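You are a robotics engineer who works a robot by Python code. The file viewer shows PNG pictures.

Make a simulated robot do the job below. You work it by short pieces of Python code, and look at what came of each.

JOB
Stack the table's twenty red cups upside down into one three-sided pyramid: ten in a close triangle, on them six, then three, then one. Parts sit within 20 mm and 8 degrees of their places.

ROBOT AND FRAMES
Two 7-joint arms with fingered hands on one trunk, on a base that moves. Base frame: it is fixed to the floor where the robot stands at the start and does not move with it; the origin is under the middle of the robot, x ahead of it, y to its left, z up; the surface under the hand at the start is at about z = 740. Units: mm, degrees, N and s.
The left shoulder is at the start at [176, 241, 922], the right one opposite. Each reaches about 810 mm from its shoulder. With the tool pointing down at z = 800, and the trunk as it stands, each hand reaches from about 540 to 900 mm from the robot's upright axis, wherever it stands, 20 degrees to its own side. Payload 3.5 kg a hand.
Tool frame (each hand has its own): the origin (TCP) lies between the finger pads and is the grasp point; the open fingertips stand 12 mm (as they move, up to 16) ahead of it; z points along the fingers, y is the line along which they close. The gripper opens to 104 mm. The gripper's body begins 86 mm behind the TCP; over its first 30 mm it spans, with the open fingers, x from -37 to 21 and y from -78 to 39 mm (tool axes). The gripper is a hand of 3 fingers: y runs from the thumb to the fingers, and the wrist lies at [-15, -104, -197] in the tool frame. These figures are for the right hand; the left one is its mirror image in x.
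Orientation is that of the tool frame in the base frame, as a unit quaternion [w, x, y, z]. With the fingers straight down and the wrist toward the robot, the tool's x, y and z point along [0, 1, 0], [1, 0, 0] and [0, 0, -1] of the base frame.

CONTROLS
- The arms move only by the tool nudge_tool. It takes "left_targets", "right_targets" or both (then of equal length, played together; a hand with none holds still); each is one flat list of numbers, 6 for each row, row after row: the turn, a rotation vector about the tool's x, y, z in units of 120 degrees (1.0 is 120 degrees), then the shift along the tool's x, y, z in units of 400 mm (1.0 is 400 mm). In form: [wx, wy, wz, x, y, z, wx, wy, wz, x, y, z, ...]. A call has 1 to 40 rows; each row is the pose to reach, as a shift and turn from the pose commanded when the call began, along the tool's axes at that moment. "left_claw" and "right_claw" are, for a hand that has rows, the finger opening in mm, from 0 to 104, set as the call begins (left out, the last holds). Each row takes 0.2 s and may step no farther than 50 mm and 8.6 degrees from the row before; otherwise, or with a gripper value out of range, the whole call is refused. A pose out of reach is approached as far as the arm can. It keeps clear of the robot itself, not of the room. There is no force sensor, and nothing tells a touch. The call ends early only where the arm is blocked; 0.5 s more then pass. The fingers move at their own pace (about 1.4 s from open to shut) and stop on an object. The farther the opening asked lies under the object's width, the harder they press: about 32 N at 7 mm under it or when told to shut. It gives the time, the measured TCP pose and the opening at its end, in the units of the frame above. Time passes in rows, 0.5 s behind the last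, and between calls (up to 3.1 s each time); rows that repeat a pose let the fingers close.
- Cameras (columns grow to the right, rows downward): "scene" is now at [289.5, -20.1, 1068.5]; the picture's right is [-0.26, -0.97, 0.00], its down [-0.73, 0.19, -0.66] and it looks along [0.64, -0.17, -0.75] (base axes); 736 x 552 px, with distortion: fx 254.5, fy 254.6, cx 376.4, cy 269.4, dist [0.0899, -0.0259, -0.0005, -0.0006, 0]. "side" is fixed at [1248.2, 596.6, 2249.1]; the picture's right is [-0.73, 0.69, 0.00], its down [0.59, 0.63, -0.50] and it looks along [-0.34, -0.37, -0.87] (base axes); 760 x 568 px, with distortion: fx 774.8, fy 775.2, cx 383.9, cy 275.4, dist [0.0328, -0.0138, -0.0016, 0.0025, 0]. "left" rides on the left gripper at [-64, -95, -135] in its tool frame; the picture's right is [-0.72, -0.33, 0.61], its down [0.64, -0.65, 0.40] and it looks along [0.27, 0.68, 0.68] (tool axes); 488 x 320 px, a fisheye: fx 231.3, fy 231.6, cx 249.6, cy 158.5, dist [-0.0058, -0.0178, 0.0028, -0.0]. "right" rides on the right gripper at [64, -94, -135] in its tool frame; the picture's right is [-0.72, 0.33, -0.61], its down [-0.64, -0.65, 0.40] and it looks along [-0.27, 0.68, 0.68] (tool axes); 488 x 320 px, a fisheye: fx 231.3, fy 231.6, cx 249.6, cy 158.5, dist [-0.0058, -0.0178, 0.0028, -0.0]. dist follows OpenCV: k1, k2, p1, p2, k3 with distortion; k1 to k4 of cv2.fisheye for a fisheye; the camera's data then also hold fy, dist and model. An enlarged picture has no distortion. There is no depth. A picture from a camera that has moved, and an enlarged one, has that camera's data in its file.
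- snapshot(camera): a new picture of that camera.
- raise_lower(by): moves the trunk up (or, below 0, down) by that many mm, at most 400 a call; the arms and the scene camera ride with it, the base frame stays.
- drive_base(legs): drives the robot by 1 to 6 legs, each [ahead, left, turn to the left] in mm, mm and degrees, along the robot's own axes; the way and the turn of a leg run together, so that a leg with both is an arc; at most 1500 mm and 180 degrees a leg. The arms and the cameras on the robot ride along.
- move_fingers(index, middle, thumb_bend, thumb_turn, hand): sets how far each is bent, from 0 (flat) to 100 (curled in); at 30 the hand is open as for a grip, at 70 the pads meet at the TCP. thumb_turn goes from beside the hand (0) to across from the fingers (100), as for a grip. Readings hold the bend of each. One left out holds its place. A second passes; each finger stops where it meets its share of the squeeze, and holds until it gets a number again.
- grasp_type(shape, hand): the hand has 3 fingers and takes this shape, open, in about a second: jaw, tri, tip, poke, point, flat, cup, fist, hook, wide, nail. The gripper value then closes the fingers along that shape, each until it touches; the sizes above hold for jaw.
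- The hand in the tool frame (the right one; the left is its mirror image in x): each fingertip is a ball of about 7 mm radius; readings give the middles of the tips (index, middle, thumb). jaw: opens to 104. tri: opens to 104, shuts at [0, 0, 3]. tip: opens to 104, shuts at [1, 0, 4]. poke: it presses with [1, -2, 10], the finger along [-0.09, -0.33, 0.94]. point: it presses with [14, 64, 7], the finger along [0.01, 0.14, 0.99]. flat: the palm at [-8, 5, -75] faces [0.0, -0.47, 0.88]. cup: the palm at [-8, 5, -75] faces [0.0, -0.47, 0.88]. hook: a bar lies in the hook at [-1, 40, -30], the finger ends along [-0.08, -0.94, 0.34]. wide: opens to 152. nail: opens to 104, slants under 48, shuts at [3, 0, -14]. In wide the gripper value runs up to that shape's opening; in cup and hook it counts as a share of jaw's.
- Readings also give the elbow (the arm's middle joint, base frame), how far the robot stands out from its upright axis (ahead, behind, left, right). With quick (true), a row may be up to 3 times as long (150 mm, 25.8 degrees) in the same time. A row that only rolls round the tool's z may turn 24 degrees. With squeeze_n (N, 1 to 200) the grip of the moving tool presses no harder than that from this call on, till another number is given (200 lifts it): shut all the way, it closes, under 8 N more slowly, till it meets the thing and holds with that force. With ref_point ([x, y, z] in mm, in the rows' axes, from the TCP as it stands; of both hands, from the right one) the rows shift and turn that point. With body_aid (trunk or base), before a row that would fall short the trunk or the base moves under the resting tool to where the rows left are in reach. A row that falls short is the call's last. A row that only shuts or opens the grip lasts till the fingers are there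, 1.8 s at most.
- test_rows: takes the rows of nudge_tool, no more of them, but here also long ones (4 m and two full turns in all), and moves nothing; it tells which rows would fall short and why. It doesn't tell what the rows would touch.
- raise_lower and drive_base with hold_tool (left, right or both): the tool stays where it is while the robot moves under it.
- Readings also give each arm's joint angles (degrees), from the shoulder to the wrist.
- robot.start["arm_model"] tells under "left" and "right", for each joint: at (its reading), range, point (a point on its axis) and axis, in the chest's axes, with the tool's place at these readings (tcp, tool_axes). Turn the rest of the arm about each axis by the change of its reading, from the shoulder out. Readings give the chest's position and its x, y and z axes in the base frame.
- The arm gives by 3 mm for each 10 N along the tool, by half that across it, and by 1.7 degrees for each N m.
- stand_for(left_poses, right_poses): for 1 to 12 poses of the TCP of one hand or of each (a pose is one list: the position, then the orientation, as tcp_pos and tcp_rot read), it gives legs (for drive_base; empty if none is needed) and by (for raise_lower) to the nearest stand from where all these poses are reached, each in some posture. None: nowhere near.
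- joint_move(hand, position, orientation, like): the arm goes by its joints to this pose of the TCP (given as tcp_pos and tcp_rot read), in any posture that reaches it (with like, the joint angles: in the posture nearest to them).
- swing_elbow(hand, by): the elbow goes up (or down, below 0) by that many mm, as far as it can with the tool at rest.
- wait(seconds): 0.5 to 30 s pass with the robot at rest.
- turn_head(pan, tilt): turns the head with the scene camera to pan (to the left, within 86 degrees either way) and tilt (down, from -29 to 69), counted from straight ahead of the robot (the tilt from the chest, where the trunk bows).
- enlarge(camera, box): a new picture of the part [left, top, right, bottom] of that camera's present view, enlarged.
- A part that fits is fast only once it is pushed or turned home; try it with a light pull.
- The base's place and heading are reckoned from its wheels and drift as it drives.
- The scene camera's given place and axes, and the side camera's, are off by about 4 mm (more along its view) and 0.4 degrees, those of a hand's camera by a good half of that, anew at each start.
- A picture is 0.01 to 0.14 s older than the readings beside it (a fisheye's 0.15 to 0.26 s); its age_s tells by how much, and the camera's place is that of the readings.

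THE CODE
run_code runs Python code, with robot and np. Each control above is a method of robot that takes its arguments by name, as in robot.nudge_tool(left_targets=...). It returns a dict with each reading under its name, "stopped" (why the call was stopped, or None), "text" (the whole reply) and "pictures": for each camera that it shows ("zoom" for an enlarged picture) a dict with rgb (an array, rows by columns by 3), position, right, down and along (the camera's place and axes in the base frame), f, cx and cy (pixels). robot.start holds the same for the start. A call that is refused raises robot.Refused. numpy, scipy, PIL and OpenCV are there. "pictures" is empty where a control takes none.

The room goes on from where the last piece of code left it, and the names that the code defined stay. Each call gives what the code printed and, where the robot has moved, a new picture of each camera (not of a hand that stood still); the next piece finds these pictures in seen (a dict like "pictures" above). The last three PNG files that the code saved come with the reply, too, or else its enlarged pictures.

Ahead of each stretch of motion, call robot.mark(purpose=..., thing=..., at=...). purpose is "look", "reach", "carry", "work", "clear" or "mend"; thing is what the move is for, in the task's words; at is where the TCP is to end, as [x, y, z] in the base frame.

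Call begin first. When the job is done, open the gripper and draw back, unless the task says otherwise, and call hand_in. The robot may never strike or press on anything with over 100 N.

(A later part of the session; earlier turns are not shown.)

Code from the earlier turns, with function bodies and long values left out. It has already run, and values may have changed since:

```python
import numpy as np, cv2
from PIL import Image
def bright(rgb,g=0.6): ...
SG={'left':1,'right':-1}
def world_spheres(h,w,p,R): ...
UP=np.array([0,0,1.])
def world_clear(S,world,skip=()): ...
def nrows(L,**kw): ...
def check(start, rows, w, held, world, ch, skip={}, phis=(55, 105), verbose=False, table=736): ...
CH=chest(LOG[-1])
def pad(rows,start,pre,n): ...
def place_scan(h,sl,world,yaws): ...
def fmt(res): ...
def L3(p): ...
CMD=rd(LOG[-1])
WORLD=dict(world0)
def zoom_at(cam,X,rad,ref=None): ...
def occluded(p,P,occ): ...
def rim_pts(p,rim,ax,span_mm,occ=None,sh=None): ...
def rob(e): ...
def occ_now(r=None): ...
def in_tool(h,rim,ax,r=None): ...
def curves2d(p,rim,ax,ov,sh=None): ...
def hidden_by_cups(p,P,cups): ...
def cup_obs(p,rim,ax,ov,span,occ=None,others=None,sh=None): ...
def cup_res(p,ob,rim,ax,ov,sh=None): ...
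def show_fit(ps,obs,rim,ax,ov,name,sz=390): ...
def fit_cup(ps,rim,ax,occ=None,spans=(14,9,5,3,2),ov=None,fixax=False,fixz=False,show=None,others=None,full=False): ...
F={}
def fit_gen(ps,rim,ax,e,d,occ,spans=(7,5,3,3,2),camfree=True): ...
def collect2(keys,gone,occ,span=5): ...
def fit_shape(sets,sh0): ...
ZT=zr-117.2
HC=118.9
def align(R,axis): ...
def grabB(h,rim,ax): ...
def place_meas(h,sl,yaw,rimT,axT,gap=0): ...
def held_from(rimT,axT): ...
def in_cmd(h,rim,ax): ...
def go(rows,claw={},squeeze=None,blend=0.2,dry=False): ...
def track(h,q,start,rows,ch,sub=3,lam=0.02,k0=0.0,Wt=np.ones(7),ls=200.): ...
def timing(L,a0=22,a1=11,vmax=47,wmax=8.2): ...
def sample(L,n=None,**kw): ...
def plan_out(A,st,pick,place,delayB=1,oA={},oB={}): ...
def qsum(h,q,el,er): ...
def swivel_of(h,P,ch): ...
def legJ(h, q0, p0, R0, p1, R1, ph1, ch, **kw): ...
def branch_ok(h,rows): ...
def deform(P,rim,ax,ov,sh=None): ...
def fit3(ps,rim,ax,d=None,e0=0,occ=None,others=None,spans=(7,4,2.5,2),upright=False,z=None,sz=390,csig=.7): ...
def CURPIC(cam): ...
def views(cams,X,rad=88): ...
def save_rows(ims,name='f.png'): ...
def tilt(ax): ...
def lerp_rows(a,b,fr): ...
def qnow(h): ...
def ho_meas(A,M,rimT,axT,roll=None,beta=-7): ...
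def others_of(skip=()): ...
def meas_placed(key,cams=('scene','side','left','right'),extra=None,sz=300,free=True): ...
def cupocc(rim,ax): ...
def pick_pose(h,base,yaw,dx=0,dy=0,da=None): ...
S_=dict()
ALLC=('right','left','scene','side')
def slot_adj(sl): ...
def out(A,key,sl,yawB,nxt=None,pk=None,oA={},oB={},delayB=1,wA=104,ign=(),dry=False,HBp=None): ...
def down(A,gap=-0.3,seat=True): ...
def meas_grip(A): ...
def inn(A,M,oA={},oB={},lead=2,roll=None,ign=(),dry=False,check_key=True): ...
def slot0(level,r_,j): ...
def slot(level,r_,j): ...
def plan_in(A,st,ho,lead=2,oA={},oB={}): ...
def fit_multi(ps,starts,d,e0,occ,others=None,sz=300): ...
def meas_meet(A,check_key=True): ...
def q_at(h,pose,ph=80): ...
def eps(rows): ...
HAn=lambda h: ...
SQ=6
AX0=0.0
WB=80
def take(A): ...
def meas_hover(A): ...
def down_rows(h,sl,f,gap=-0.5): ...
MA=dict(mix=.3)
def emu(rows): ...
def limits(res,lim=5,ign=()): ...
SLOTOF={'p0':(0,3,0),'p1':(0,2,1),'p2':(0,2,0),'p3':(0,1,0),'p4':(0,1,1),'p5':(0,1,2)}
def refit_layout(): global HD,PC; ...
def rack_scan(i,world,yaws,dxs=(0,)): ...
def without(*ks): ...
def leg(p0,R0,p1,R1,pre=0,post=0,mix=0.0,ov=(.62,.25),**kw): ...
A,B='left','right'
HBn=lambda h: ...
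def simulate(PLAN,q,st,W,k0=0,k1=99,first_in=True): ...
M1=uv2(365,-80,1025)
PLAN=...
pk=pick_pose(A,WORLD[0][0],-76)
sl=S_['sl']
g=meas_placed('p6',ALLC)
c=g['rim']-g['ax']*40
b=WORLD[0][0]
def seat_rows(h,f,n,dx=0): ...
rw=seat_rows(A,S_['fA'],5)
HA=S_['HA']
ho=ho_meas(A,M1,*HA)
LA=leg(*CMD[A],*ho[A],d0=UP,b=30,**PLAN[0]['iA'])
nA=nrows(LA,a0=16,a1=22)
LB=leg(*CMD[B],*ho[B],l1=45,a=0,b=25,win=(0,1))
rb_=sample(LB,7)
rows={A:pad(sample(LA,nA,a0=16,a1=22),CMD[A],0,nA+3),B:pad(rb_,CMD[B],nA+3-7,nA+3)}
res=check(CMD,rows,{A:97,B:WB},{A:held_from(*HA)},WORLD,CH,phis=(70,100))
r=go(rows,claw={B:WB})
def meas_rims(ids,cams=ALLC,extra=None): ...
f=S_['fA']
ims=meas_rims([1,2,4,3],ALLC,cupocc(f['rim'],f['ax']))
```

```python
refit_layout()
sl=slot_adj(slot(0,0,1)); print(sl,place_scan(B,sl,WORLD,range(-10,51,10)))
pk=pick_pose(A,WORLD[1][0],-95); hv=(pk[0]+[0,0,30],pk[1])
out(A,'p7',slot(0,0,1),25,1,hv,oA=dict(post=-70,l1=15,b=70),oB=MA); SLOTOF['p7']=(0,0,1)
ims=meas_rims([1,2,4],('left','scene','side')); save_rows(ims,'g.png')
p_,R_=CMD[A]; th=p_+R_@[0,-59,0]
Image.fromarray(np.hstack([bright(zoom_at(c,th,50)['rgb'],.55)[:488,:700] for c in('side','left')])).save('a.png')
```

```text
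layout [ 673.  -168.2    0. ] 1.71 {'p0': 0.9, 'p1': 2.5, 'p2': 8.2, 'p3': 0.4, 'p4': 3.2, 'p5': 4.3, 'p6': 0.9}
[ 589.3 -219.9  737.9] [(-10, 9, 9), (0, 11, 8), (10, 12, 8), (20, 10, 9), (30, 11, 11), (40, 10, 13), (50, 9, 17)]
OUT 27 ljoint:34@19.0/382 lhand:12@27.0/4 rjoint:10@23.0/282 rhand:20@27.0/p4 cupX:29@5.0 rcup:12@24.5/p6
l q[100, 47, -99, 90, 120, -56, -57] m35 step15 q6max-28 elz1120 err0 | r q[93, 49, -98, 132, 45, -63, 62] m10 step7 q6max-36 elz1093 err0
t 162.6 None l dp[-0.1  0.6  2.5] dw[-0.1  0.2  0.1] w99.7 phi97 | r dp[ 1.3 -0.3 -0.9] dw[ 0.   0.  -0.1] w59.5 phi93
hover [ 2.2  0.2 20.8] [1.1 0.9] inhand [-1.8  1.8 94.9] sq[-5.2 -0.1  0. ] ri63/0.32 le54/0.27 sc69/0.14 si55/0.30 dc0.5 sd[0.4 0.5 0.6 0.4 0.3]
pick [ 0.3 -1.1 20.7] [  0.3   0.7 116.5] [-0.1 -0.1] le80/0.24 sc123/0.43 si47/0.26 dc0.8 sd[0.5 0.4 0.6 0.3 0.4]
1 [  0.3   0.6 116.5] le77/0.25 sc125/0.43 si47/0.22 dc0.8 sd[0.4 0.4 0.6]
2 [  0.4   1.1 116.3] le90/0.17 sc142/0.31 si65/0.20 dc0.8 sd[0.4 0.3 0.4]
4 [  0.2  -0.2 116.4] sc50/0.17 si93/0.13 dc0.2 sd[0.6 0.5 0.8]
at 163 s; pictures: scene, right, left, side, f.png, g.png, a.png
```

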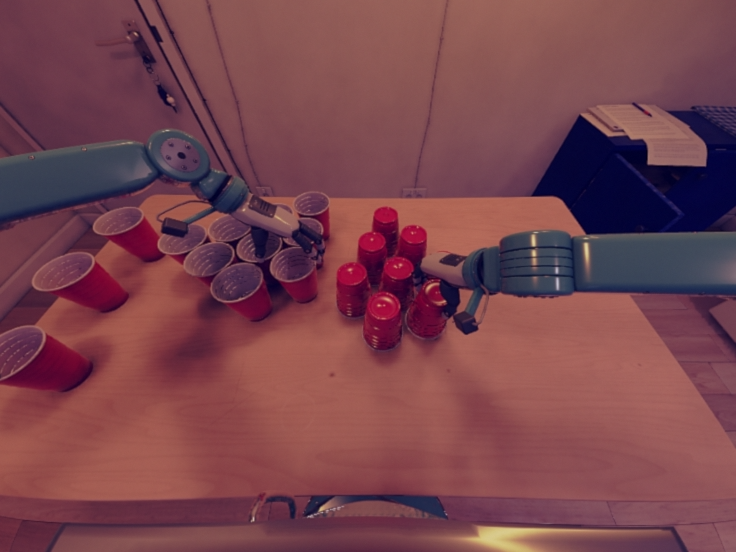

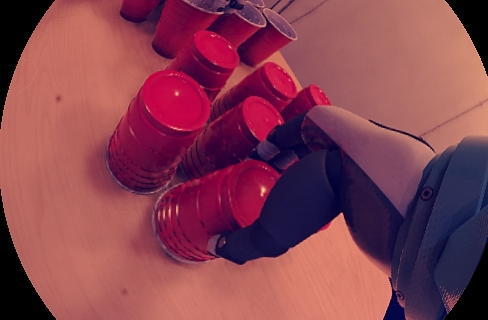

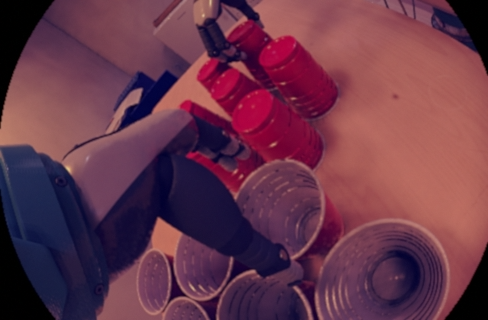

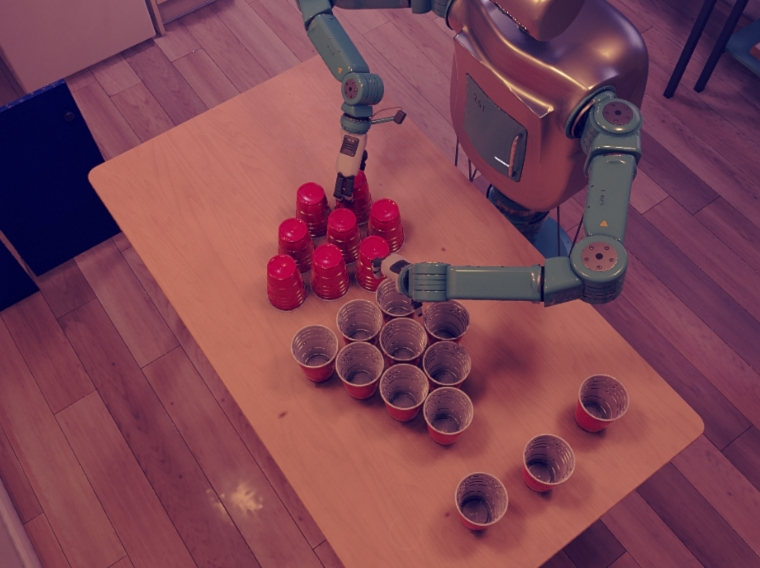

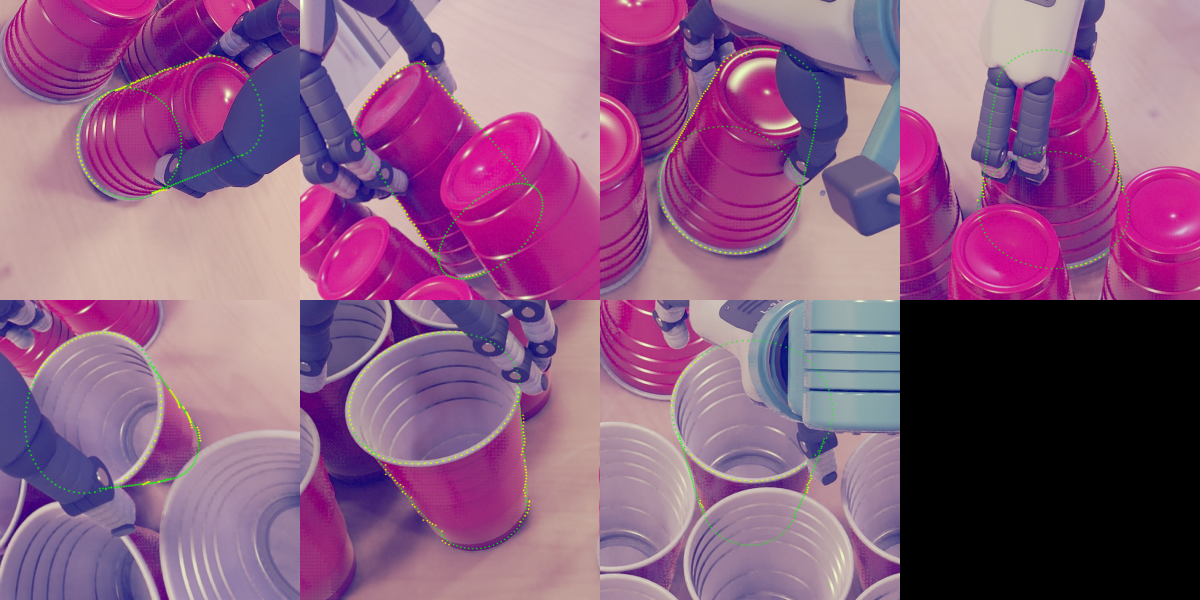

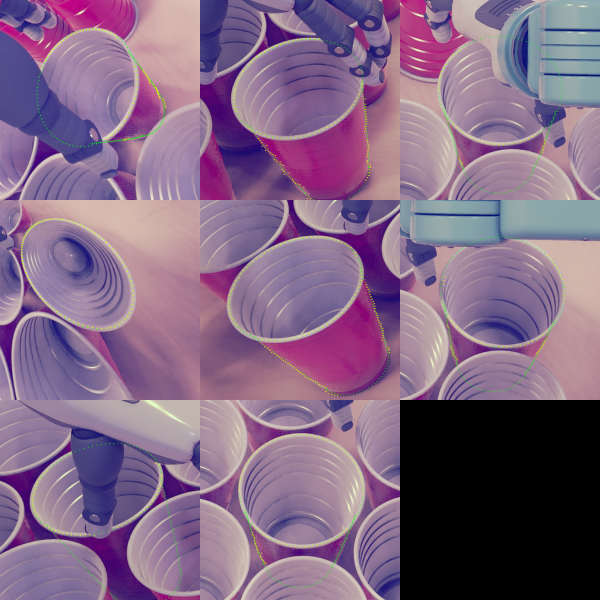

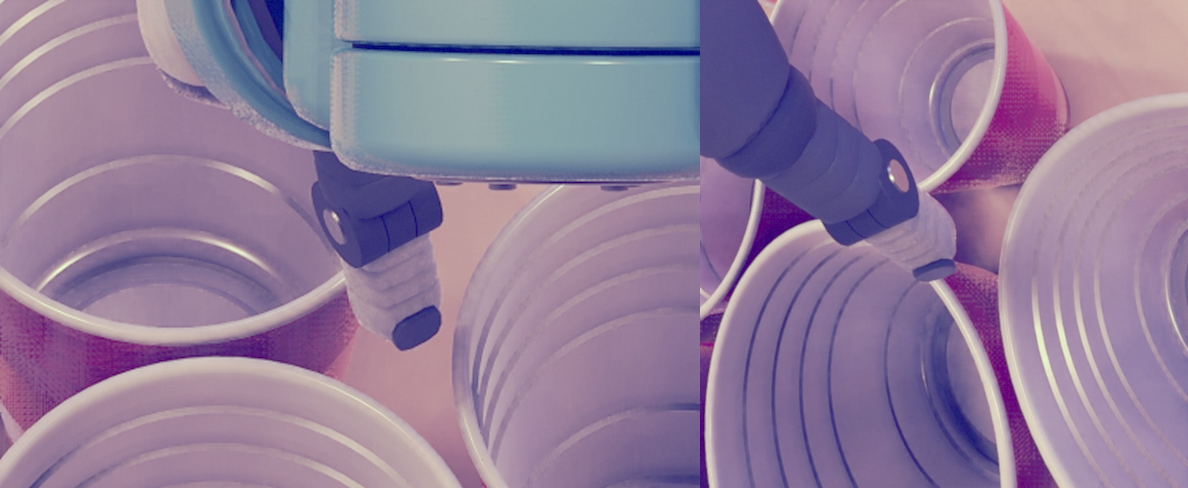

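```python
f=S_['fB']; sl=S_['sl']; rb_=down_rows(B,sl,f,-0.3)
t,_=in_cmd(A,S_['fA']['rim'],UP); tg=(CMD[A][0]+CMD[A][1]@(t-[0,-.5,-10.5]),CMD[A][1]); ra=lerp_rows(CMD[A],tg,[.25,.55,.8,.94,1])
W2={**WORLD,**{i:(np.r_[F[i]['rim'][:2],ZT],UP) for i in(1,2,4)}}; print([round(world_clear(world_spheres(A,104,*x),W2,(1,))[0],1) for x in ra])
robot.mark(purpose='carry',thing='red cup',at=L3(rb_[-1][0])); r=go({A:ra,B:rb_},blend=0); WORLD['p7']=(sl+[0,0,HC],-UP); print(r['left_fingertips'])
ims=meas_rims([1,2,4],('left','scene','side')); print(in_cmd(A,F[1]['rim'],UP)[0])
assert all(np.linalg.norm(F[i]['rim'][:2]-WORLD[i][0][:2])<4 for i in(1,2,4))
S_['fA']=F[1]
robot.mark(purpose='reach',thing='red cup (close on its rim)',at=L3(CMD[A][0]))
r=go({A:[CMD[A]]*4},claw={A:0},squeeze=SQ,blend=0); meas_grip(A)
inn(A,M1,oA=PLAN[1]['iA'],dry=True); save_rows([S_['fA']['im']])
```

```text
[np.float64(6.1), np.float64(2.7), np.float64(3.7), np.float64(3.5), np.float64(3.4)]
t 163.8 None l dp[ 0.9 -0.1  0.2] dw[-0.1  0.2  0.1] w99.7 phi97 | r dp[ 2.3  0.1 -2.6] dw[-0.  -0.2  0. ] w59.4 phi93
[[-5.7, 59.1, 2.6], [11.3, 58.9, 4.6], [-0.1, -59.9, 0.8]]
1 [  1.3   0.8 117.2] le68/0.23 sc97/0.36 si32/0.13 dc0.9 sd[0.5 0.5 0.7]
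2 [  0.6   0.8 117.1] le90/0.25 sc144/0.25 si57/0.21 dc1.0 sd[0.4 0.3 0.4]
4 [  0.3  -0.3 116.3] sc32/0.18 si93/0.14 dc0.2 sd[0.6 0.5 0.8]
[  0.9  -0.8 -11.2]
t 165.1 None l dp[ 1.1 -0.4  0. ] dw[-0.1  0.2  0.1] w87.7 phi98 | r dp[ 2.4  0.2 -2.5] dw[-0.  -0.2  0. ] w59.4 phi93
grip [  0.4  -3.1 -12.1] [-0.1  0. ] [[-6.0, 54.5, 4.4], [10.3, 44.1, 4.4], [0.3, -59.0, 1.8]] sq[-1.   0.3  0.5] le65/0.22 sc96/0.32 si26/0.27 dc1.0 sd[0.5 0.5 0.8 0.3 0.4]
IN 30 ljoint:35@10.0/385 lhand:4@2.0/4 rjoint:13@4.0/292 rhand:8@0.5/p4 cupX:28@25.5 lcup:7@3.0/4
l q[112, 50, -107, 108, 126, -28, 115] m35 step15 q6max-28 elz1104 err0 | r q[94, 50, -83, 107, 109, -40, 126] m13 step5 q6max-40 elz1086 err0
at 165 s; pictures: scene, right, left, side, f.png
```

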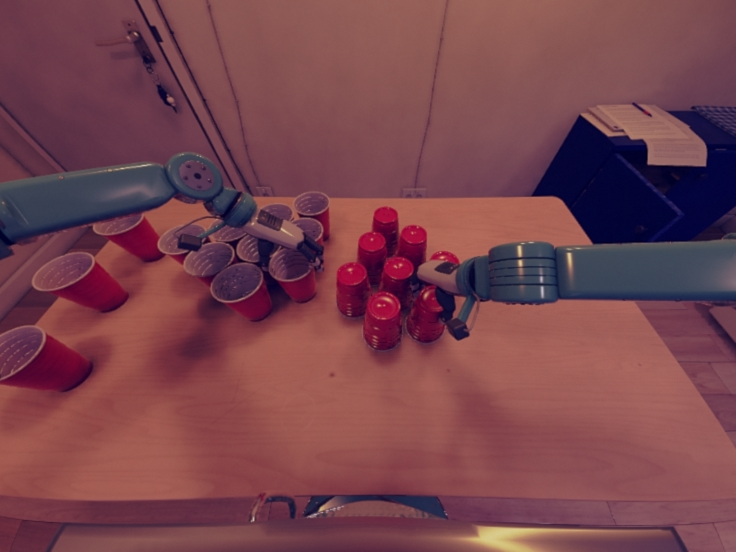

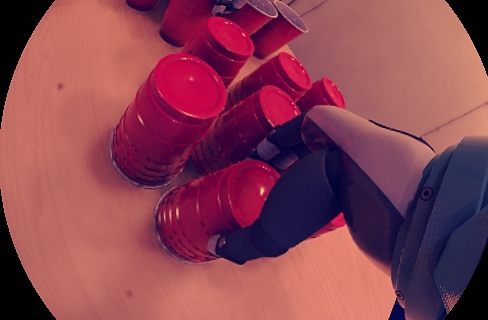

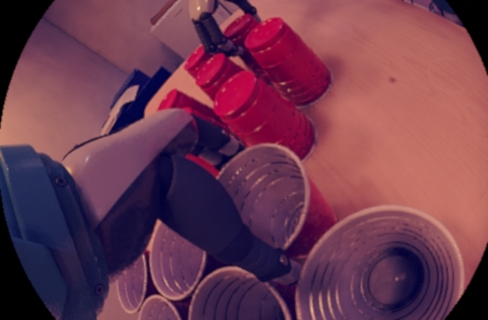

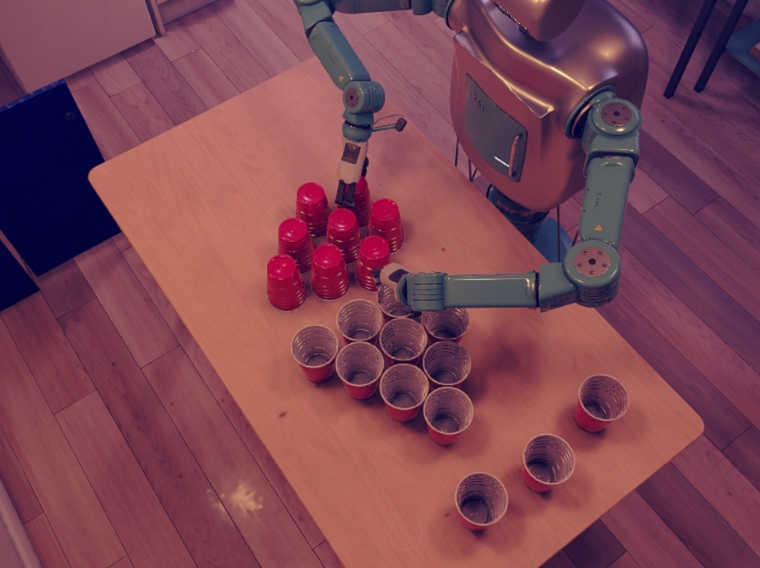

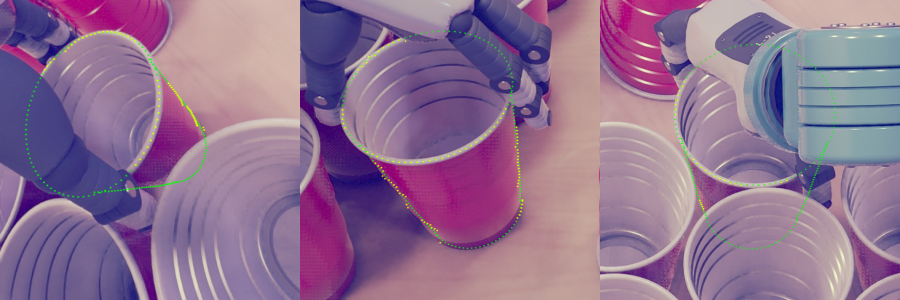

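```python
import glob,os
fs=sorted(glob.glob('/workdir/*.py'),key=os.path.getmtime)
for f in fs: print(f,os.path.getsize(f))
for f in fs:
    if os.path.basename(f).startswith('cyc'):
        print('#########',f); print(open(f).read())
```

```text
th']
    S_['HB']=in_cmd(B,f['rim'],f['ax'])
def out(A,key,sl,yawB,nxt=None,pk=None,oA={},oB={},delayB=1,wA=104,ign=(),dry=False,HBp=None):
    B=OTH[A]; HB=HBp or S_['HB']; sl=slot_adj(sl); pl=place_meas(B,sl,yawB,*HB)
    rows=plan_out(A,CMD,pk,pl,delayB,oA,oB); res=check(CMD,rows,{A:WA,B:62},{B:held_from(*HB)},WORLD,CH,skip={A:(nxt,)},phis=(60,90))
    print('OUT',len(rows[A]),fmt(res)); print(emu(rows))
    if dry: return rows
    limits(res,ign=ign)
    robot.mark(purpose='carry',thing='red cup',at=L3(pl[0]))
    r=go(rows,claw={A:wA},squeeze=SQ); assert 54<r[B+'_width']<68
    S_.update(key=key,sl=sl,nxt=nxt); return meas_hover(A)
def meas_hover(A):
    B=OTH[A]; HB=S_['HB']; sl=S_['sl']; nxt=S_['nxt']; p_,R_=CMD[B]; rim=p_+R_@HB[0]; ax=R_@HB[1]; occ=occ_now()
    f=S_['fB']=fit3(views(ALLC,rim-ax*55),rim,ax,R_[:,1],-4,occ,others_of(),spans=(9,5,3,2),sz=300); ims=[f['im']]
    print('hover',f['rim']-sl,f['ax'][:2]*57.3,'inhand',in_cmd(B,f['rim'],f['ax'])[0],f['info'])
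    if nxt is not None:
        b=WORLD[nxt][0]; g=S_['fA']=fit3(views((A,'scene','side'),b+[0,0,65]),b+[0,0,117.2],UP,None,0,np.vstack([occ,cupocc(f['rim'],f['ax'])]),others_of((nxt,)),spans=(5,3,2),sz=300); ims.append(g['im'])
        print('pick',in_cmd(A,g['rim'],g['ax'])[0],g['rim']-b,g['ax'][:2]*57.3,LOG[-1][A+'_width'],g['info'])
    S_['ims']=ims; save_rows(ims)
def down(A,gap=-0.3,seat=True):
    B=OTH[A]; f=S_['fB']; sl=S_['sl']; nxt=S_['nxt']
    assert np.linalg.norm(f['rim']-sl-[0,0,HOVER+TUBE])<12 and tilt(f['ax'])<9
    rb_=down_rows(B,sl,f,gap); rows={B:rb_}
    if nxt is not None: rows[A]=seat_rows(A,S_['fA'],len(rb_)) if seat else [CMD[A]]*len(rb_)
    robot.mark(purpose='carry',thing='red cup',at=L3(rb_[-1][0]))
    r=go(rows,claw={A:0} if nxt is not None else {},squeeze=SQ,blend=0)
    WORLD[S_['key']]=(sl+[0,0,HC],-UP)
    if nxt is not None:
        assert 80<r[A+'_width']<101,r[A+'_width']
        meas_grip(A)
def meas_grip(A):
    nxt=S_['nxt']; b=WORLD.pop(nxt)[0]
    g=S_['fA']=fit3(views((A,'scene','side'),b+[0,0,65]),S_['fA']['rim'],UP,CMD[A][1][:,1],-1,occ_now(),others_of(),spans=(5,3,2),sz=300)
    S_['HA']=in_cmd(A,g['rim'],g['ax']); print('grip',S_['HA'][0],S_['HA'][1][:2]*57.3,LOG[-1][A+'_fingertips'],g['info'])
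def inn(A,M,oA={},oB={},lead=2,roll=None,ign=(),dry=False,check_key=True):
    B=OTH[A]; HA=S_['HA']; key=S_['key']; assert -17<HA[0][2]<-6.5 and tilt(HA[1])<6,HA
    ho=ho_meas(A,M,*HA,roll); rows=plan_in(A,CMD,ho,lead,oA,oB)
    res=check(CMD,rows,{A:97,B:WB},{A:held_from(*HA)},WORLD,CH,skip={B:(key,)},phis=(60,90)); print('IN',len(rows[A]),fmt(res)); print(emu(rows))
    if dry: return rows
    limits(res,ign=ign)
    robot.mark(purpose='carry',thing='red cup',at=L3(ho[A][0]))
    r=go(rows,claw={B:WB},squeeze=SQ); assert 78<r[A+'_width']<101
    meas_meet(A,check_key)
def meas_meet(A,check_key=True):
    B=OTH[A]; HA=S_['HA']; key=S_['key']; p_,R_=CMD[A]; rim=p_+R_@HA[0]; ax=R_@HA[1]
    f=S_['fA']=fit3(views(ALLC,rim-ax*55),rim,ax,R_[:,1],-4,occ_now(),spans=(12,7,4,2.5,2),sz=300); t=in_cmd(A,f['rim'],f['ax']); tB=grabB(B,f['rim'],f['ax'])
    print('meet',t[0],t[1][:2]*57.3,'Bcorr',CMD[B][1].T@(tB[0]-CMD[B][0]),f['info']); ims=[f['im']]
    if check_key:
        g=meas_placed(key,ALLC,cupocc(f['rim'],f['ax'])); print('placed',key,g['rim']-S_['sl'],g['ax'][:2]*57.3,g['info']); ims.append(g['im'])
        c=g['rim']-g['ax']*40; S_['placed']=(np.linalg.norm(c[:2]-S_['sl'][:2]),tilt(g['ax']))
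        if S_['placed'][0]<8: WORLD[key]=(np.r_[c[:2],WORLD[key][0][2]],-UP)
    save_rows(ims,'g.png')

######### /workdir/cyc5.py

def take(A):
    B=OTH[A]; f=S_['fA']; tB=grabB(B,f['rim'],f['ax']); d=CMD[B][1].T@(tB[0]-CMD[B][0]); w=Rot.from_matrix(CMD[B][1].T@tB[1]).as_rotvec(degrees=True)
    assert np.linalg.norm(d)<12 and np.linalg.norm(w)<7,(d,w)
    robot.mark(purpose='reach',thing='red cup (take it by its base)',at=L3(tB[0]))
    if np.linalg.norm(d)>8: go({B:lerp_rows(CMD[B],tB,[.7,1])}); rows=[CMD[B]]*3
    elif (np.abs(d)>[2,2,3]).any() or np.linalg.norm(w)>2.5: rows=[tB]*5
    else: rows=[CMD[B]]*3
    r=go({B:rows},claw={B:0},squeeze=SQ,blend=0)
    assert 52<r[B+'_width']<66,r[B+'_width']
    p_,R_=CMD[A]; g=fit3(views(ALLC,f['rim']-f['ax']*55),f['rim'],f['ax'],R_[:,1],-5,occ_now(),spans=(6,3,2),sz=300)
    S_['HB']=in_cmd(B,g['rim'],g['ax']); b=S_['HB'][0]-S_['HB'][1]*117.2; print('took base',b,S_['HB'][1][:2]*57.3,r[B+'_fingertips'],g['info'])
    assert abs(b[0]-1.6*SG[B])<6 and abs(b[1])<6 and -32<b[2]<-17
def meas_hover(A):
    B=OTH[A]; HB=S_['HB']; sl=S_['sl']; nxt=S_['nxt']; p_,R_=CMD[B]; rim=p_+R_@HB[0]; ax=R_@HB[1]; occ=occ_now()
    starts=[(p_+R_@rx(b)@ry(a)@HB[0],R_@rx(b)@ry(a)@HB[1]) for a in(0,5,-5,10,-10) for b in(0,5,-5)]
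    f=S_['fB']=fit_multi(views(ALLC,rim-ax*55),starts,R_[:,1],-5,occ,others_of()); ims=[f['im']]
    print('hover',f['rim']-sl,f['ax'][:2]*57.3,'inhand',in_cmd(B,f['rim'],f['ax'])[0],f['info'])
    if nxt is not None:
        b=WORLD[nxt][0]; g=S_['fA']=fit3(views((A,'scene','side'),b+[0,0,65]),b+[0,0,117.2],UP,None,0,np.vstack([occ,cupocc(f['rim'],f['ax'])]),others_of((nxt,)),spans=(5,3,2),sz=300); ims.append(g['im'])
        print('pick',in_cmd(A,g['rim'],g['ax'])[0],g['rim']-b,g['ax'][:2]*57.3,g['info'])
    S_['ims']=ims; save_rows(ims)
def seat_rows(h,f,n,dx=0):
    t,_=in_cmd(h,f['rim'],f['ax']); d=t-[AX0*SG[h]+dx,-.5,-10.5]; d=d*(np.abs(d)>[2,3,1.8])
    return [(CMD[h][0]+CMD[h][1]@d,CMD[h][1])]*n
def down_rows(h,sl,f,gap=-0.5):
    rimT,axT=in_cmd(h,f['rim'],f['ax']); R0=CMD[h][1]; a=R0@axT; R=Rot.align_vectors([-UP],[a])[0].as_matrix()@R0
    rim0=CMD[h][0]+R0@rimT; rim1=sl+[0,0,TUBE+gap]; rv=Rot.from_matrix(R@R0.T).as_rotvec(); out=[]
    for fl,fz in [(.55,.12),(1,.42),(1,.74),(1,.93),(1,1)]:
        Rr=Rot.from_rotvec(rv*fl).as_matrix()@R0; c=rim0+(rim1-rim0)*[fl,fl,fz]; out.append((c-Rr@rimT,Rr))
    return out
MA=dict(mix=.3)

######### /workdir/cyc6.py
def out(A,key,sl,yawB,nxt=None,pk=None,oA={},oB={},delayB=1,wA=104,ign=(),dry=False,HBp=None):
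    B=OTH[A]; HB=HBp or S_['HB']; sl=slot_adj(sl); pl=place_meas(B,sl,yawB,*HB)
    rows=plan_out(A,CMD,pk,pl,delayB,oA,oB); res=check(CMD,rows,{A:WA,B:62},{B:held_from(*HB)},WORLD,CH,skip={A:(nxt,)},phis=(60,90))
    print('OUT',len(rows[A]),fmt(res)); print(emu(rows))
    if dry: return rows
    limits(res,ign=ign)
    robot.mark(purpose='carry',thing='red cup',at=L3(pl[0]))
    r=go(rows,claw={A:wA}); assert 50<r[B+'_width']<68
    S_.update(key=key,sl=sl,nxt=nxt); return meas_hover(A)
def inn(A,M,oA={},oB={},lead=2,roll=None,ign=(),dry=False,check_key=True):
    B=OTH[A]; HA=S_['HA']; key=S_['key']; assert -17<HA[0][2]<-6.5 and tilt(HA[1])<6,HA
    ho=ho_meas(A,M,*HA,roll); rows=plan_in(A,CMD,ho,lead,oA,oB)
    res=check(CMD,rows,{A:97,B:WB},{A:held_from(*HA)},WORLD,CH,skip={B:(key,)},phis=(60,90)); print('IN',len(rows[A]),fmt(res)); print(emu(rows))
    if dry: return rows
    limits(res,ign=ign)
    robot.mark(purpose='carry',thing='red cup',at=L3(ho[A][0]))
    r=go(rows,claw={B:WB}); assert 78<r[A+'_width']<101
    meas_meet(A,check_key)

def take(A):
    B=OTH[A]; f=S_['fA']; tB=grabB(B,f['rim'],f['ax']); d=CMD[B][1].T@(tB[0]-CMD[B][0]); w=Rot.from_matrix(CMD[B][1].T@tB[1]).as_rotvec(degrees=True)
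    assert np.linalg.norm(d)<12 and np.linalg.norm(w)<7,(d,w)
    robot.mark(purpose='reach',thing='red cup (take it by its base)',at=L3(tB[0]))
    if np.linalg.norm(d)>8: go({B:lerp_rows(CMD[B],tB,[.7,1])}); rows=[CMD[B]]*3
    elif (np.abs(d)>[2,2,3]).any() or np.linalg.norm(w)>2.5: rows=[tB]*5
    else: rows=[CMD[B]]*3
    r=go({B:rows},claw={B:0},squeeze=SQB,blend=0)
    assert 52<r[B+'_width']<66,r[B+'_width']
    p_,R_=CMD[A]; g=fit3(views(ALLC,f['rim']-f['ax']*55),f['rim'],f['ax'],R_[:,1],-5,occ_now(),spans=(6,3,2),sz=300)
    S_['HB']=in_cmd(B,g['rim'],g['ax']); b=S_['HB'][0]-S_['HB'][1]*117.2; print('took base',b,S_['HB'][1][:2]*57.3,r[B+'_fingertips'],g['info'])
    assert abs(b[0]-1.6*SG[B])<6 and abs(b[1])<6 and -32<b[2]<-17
at 165 s; pictures: none, as the robot has not moved
```

```python
print(M1, S_['HA'], CMD)
rows=inn(A,M1,oA=PLAN[1]['iA'],ign=('lhand',),dry=True)
for h in rows:
    print(h); 
    for p,R in rows[h][::2]: print(np.round(p,0), np.round(R[:,2],2))
for k,v in WORLD.items(): print(k,np.round(v[0],1),v[1])
```

```text
[ 692.5 -123.9 1025. ] (array([  0.4,  -3.1, -12.1]), array([-0.,  0., -1.])) {'left': (array([710.7,  54.2, 843.9]), array([[ 1. , -0.1, -0. ],
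       [-0.1, -1. , -0. ],
       [-0. ,  0. , -1. ]])), 'right': (array([ 590. , -216.8,  834.2]), array([[-0.4,  0.9, -0. ],
       [ 0.9,  0.4, -0. ],
       [-0. , -0. , -1. ]]))}
IN 30 ljoint:35@10.0/385 lhand:4@2.0/4 rjoint:13@4.0/292 rhand:8@0.5/p4 cupX:28@25.5 lcup:7@3.0/4
l q[112, 50, -107, 108, 126, -28, 115] m35 step15 q6max-28 elz1104 err0 | r q[94, 50, -83, 107, 109, -40, 126] m13 step5 q6max-40 elz1086 err0
left
[711.  54. 844.] [-0. -0. -1.]
[711.  54. 884.] [-0. -0. -1.]
[711.  52. 956.] [-0. -0. -1.]
[710.  42. 976.] [-0. -0. -1.]
[709.  29. 990.] [-0. -0. -1.]
[708.  19. 997.] [-0.1 -0.  -1. ]
[ 707.    9. 1002.] [-0.2 -0.1 -1. ]
[ 707.   -1. 1007.] [-0.3 -0.2 -0.9]
[ 706.  -11. 1011.] [-0.4 -0.3 -0.9]
[ 705.  -23. 1014.] [-0.4 -0.5 -0.8]
[ 704.  -35. 1017.] [-0.4 -0.7 -0.6]
[ 703.  -48. 1020.] [-0.4 -0.8 -0.4]
[ 702.  -62. 1021.] [-0.3 -0.9 -0.2]
[ 700.  -75. 1022.] [-0.1 -1.  -0. ]
[ 700.  -78. 1022.] [-0.1 -1.  -0. ]
right
[ 590. -217.  834.] [-0. -0. -1.]
[ 591. -216.  853.] [-0. -0. -1.]
[ 593. -216.  881.] [-0.1  0.  -1. ]
[ 599. -216.  899.] [-0.2  0.1 -1. ]
[ 606. -216.  915.] [-0.2  0.3 -0.9]
[ 613. -216.  929.] [-0.3  0.4 -0.9]
[ 621. -216.  942.] [-0.3  0.5 -0.8]
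[ 629. -216.  955.] [-0.3  0.7 -0.7]
[ 638. -215.  967.] [-0.3  0.8 -0.6]
[ 646. -213.  979.] [-0.2  0.8 -0.5]
[ 655. -211.  990.] [-0.2  0.9 -0.3]
[ 664. -207. 1001.] [-0.1  1.  -0.2]
[ 673. -202. 1012.] [-0.   1.  -0.1]
[ 683. -191. 1022.] [ 0.1  1.  -0. ]
[ 689. -163. 1026.] [ 0.1  1.  -0. ]
2 [676.  157.5 737.9] [0. 0. 1.]
3 [806.1  40.3 737.9] [0. 0. 1.]
4 [770.7 130.9 737.9] [0. 0. 1.]
5 [744.2 226.4 737.9] [0. 0. 1.]
6 [909.5  22.3 737.9] [0. 0. 1.]
7 [870.  111.7 737.9] [0. 0. 1.]
8 [839.2 204.8 737.9] [0. 0. 1.]
9 [811.4 296.5 737.9] [0. 0. 1.]
17 [577.4 478.3 737.9] [0. 0. 1.]
18 [743.3 486.1 737.9] [0. 0. 1.]
19 [885.3 451.4 737.9] [0. 0. 1.]
p0 [ 842.9 -163.7  856.8] [-0. -0. -1.]
p1 [ 754.7 -117.6  856.8] [-0. -0. -1.]
p2 [ 766.7 -219.3  856.8] [-0. -0. -1.]
p3 [ 675.7 -266.4  856.8] [-0. -0. -1.]
p4 [ 671.1 -165.5  856.8] [-0. -0. -1.]
p5 [668.8 -65.6 856.8] [-0. -0. -1.]
p6 [ 585.7 -122.1  856.8] [-0. -0. -1.]
p7 [ 589.3 -219.9  856.8] [-0. -0. -1.]
at 165 s; pictures: none, as the robot has not moved
```

```python
inn(A,M1,oA=PLAN[1]['iA'],ign=('lhand',))
```

```text
IN 30 ljoint:35@10.0/385 lhand:4@2.0/4 rjoint:13@4.0/292 rhand:8@0.5/p4 cupX:28@25.5 lcup:7@3.0/4
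l q[112, 50, -107, 108, 126, -28, 115] m35 step15 q6max-28 elz1104 err0 | r q[94, 50, -83, 107, 109, -40, 126] m13 step5 q6max-40 elz1086 err0
t 172.4 None l dp[0.8 1.  0.9] dw[-0.1 -0.1  0.1] w87.1 phi101 | r dp[-0.2 -0.5 -0.2] dw[-0.1 -0.1  0.2] w80.7 phi86
meet [ -0.8  -2.8 -12.4] [ 0.  -1.1] Bcorr [1.7 2.1 0.6] sq[-11.1   0.3   0.1] ri64/0.41 le85/0.21 sc111/0.46 si127/0.28 dc1.1 sd[0.4 0.5 0.5 0.3 0.3]
placed p7 [ 0.3 -1.4  0.8] [ 1.2 -1.7] ri0/0.00 le0/0.00 sc126/0.38 si13/0.20 dc0.4 sd[0.6 0.7 1.  0.5 0.4]
at 172 s; pictures: scene, right, left, side, g.png
```

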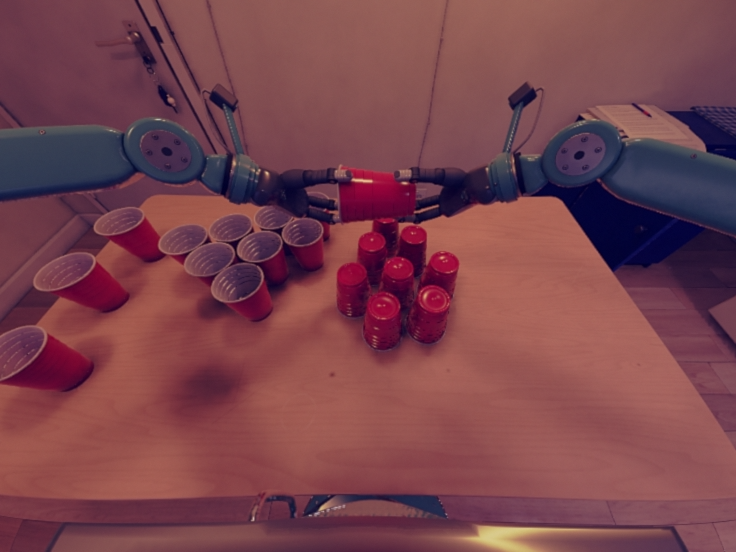

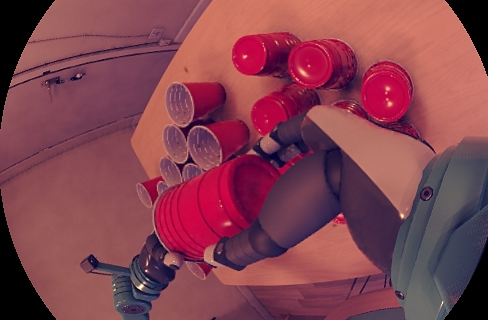

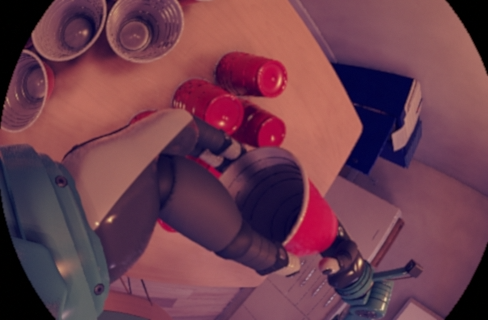

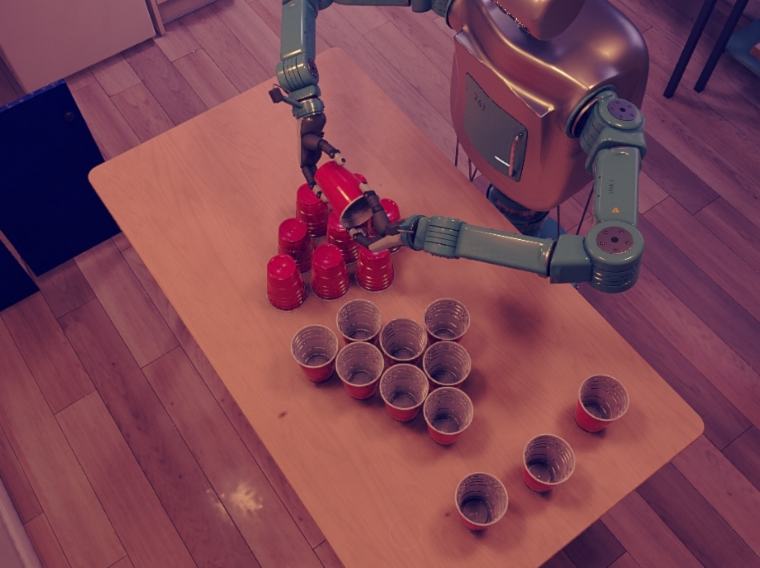

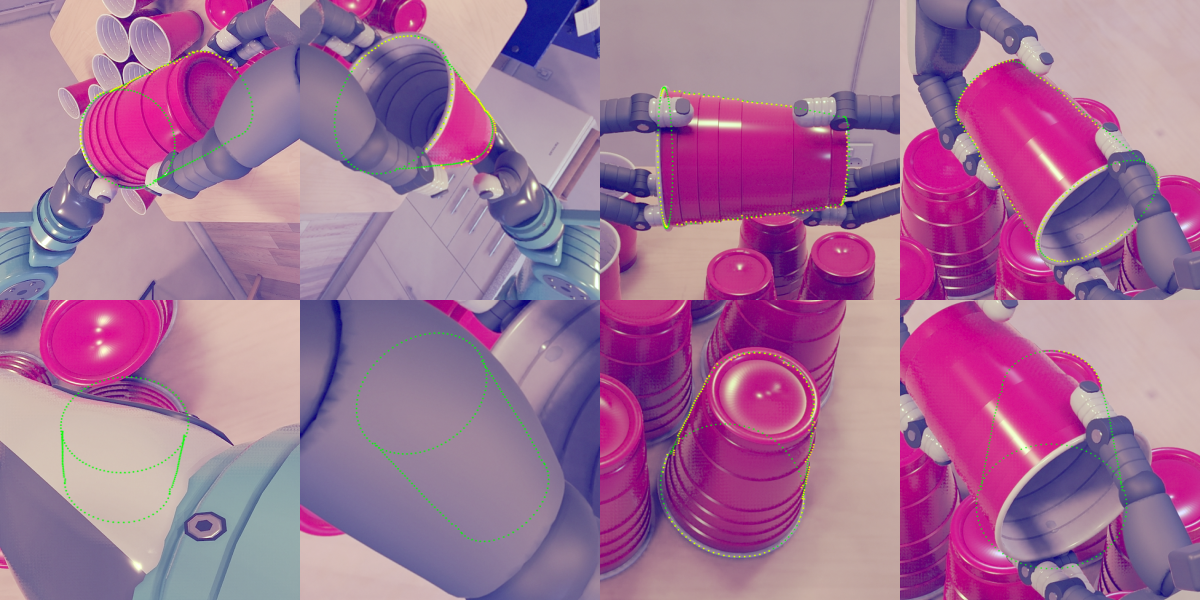

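```python
def step_out(k,dry=False,ign=(),do_take=True):
    c=PLAN[k]; n=PLAN[k+1]
    if do_take and not dry: take(A)
    if not dry: SLOTOF[c['key']]=c['slot']
    return out(A,c['key'],slot(*c['slot']),c['yB'],n['cup'],pick_pose(A,WORLD[n['cup']][0],n['yA']),oA=n.get('oA',{}),oB=c.get('oB',MA),ign=ign,dry=dry)
def step_in(k,ign=(),dry=False):
    n=PLAN[k+1]
    return inn(A,np.array(n['M'],float),oA=n.get('iA',MA),oB=n.get('iB',{}),ign=ign,dry=dry)
print(SLOTOF)
take(A)
rows=step_out(1,dry=True)
```

```text
{'p0': (0, 3, 0), 'p1': (0, 2, 1), 'p2': (0, 2, 0), 'p3': (0, 1, 0), 'p4': (0, 1, 1), 'p5': (0, 1, 2), 'p6': (0, 0, 2), 'p7': (0, 0, 1)}
t 173.8 None l dp[0.9 0.9 0.4] dw[ 0.  -0.   0.2] w85.7 phi101 | r dp[-0.9 -0.9 -0.1] dw[-0.2 -0.1 -0.1] w59.1 phi86
took base [  0.6  -1.1 -25.1] [-1.2  1.3] [[6.1, 34.5, 3.8], [-11.1, 34.9, 4.3], [0.7, -39.1, 2.4]] sq[-9.5 -0.7 -0.1] ri64/0.55 le90/0.26 sc107/0.42 si119/0.39 dc1.0 sd[0.4 0.5 0.5 0.3 0.3]
OUT 24 ljoint:28@24.0/569 lhand:17@22.5/3 rjoint:19@21.0/320 rhand:20@24.0/p3 cupX:26@4.5 rcup:8@19.5/p3
l q[104, 0, -132, 37, 88, -60, 85] m15 step6 q6max-28 elz1125 err0 | r q[86, 68, -88, 123, 73, -48, 12] m19 step8 q6max-40 elz1092 err0
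at 174 s; pictures: scene, right, side, 685_zoom.png, 687_zoom.png, 689_zoom.png
```

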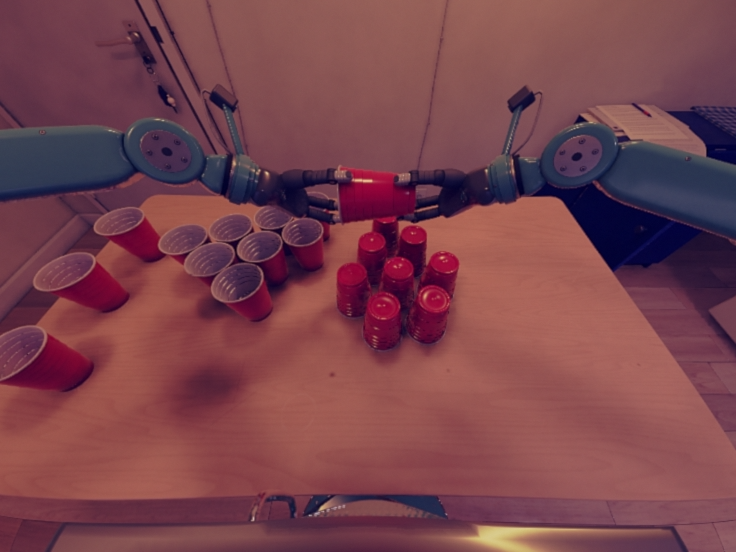

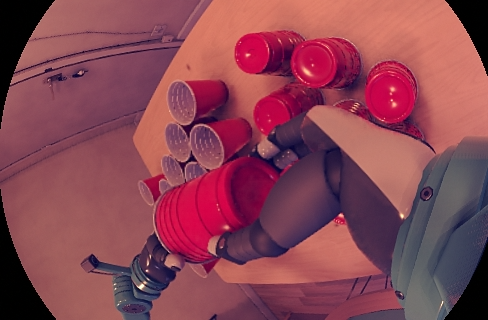

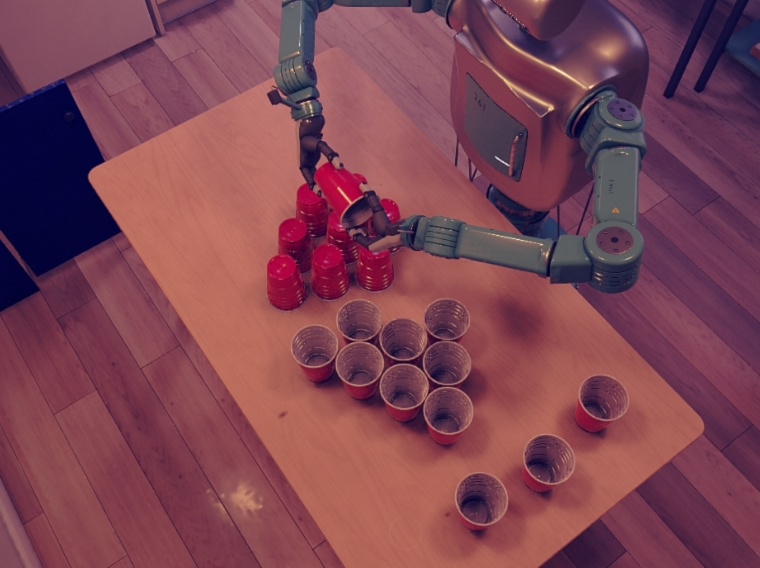

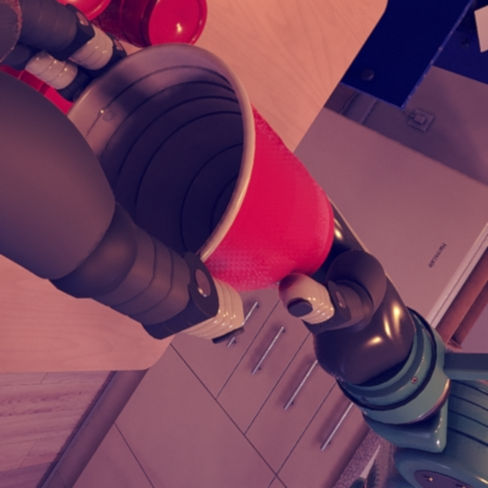

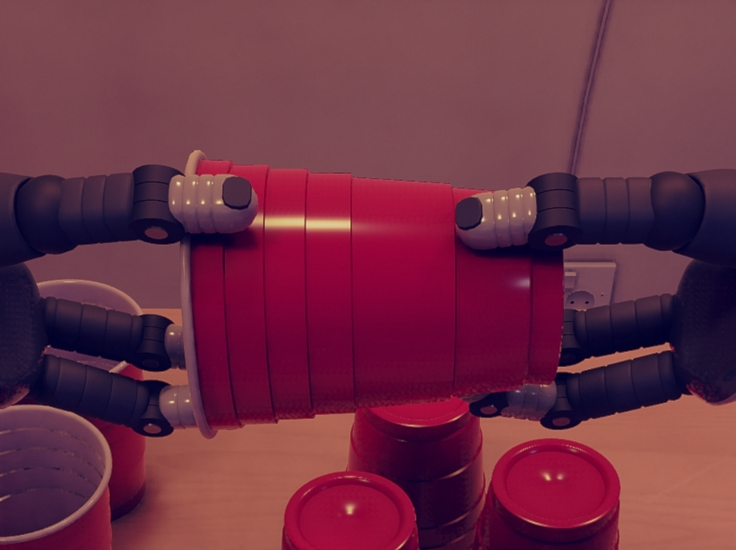

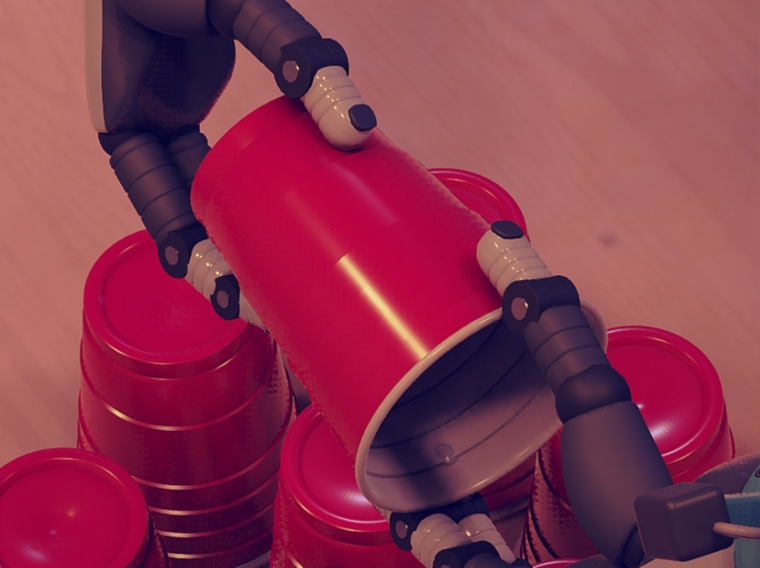

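```python
step_out(1,do_take=False)
```

```text
OUT 24 ljoint:28@24.0/569 lhand:17@22.5/3 rjoint:19@21.0/320 rhand:20@24.0/p3 cupX:26@4.5 rcup:8@19.5/p3
l q[104, 0, -132, 37, 88, -60, 85] m15 step6 q6max-28 elz1125 err0 | r q[86, 68, -88, 123, 73, -48, 12] m19 step8 q6max-40 elz1092 err0
t 180.0 None l dp[ 0.8 -0.5  0.1] dw[-0.2 -0.1  0.1] w95.5 phi118 | r dp[-0.3  2.3  0. ] dw[-0.1  0.1  0.2] w58.3 phi90
hover [-0.9  0.5 21.3] [-0.1 -0.4] inhand [-1.3  1.  94.4] sq[-7.6  0.6  0.4] ri76/0.38 sc98/0.54 si57/0.41 dc1.2 sd[0.5 0.5 0.8 0.4 0.4]
pick [  0.8  -1.7 -11.4] [ -1.3  -0.  118.1] [0.7 0.3] le105/0.28 sc86/0.35 si39/0.43 dc0.8 sd[0.5 0.4 0.6 0.3 0.3]
at 183 s; pictures: scene, right, left, side, f.png
```

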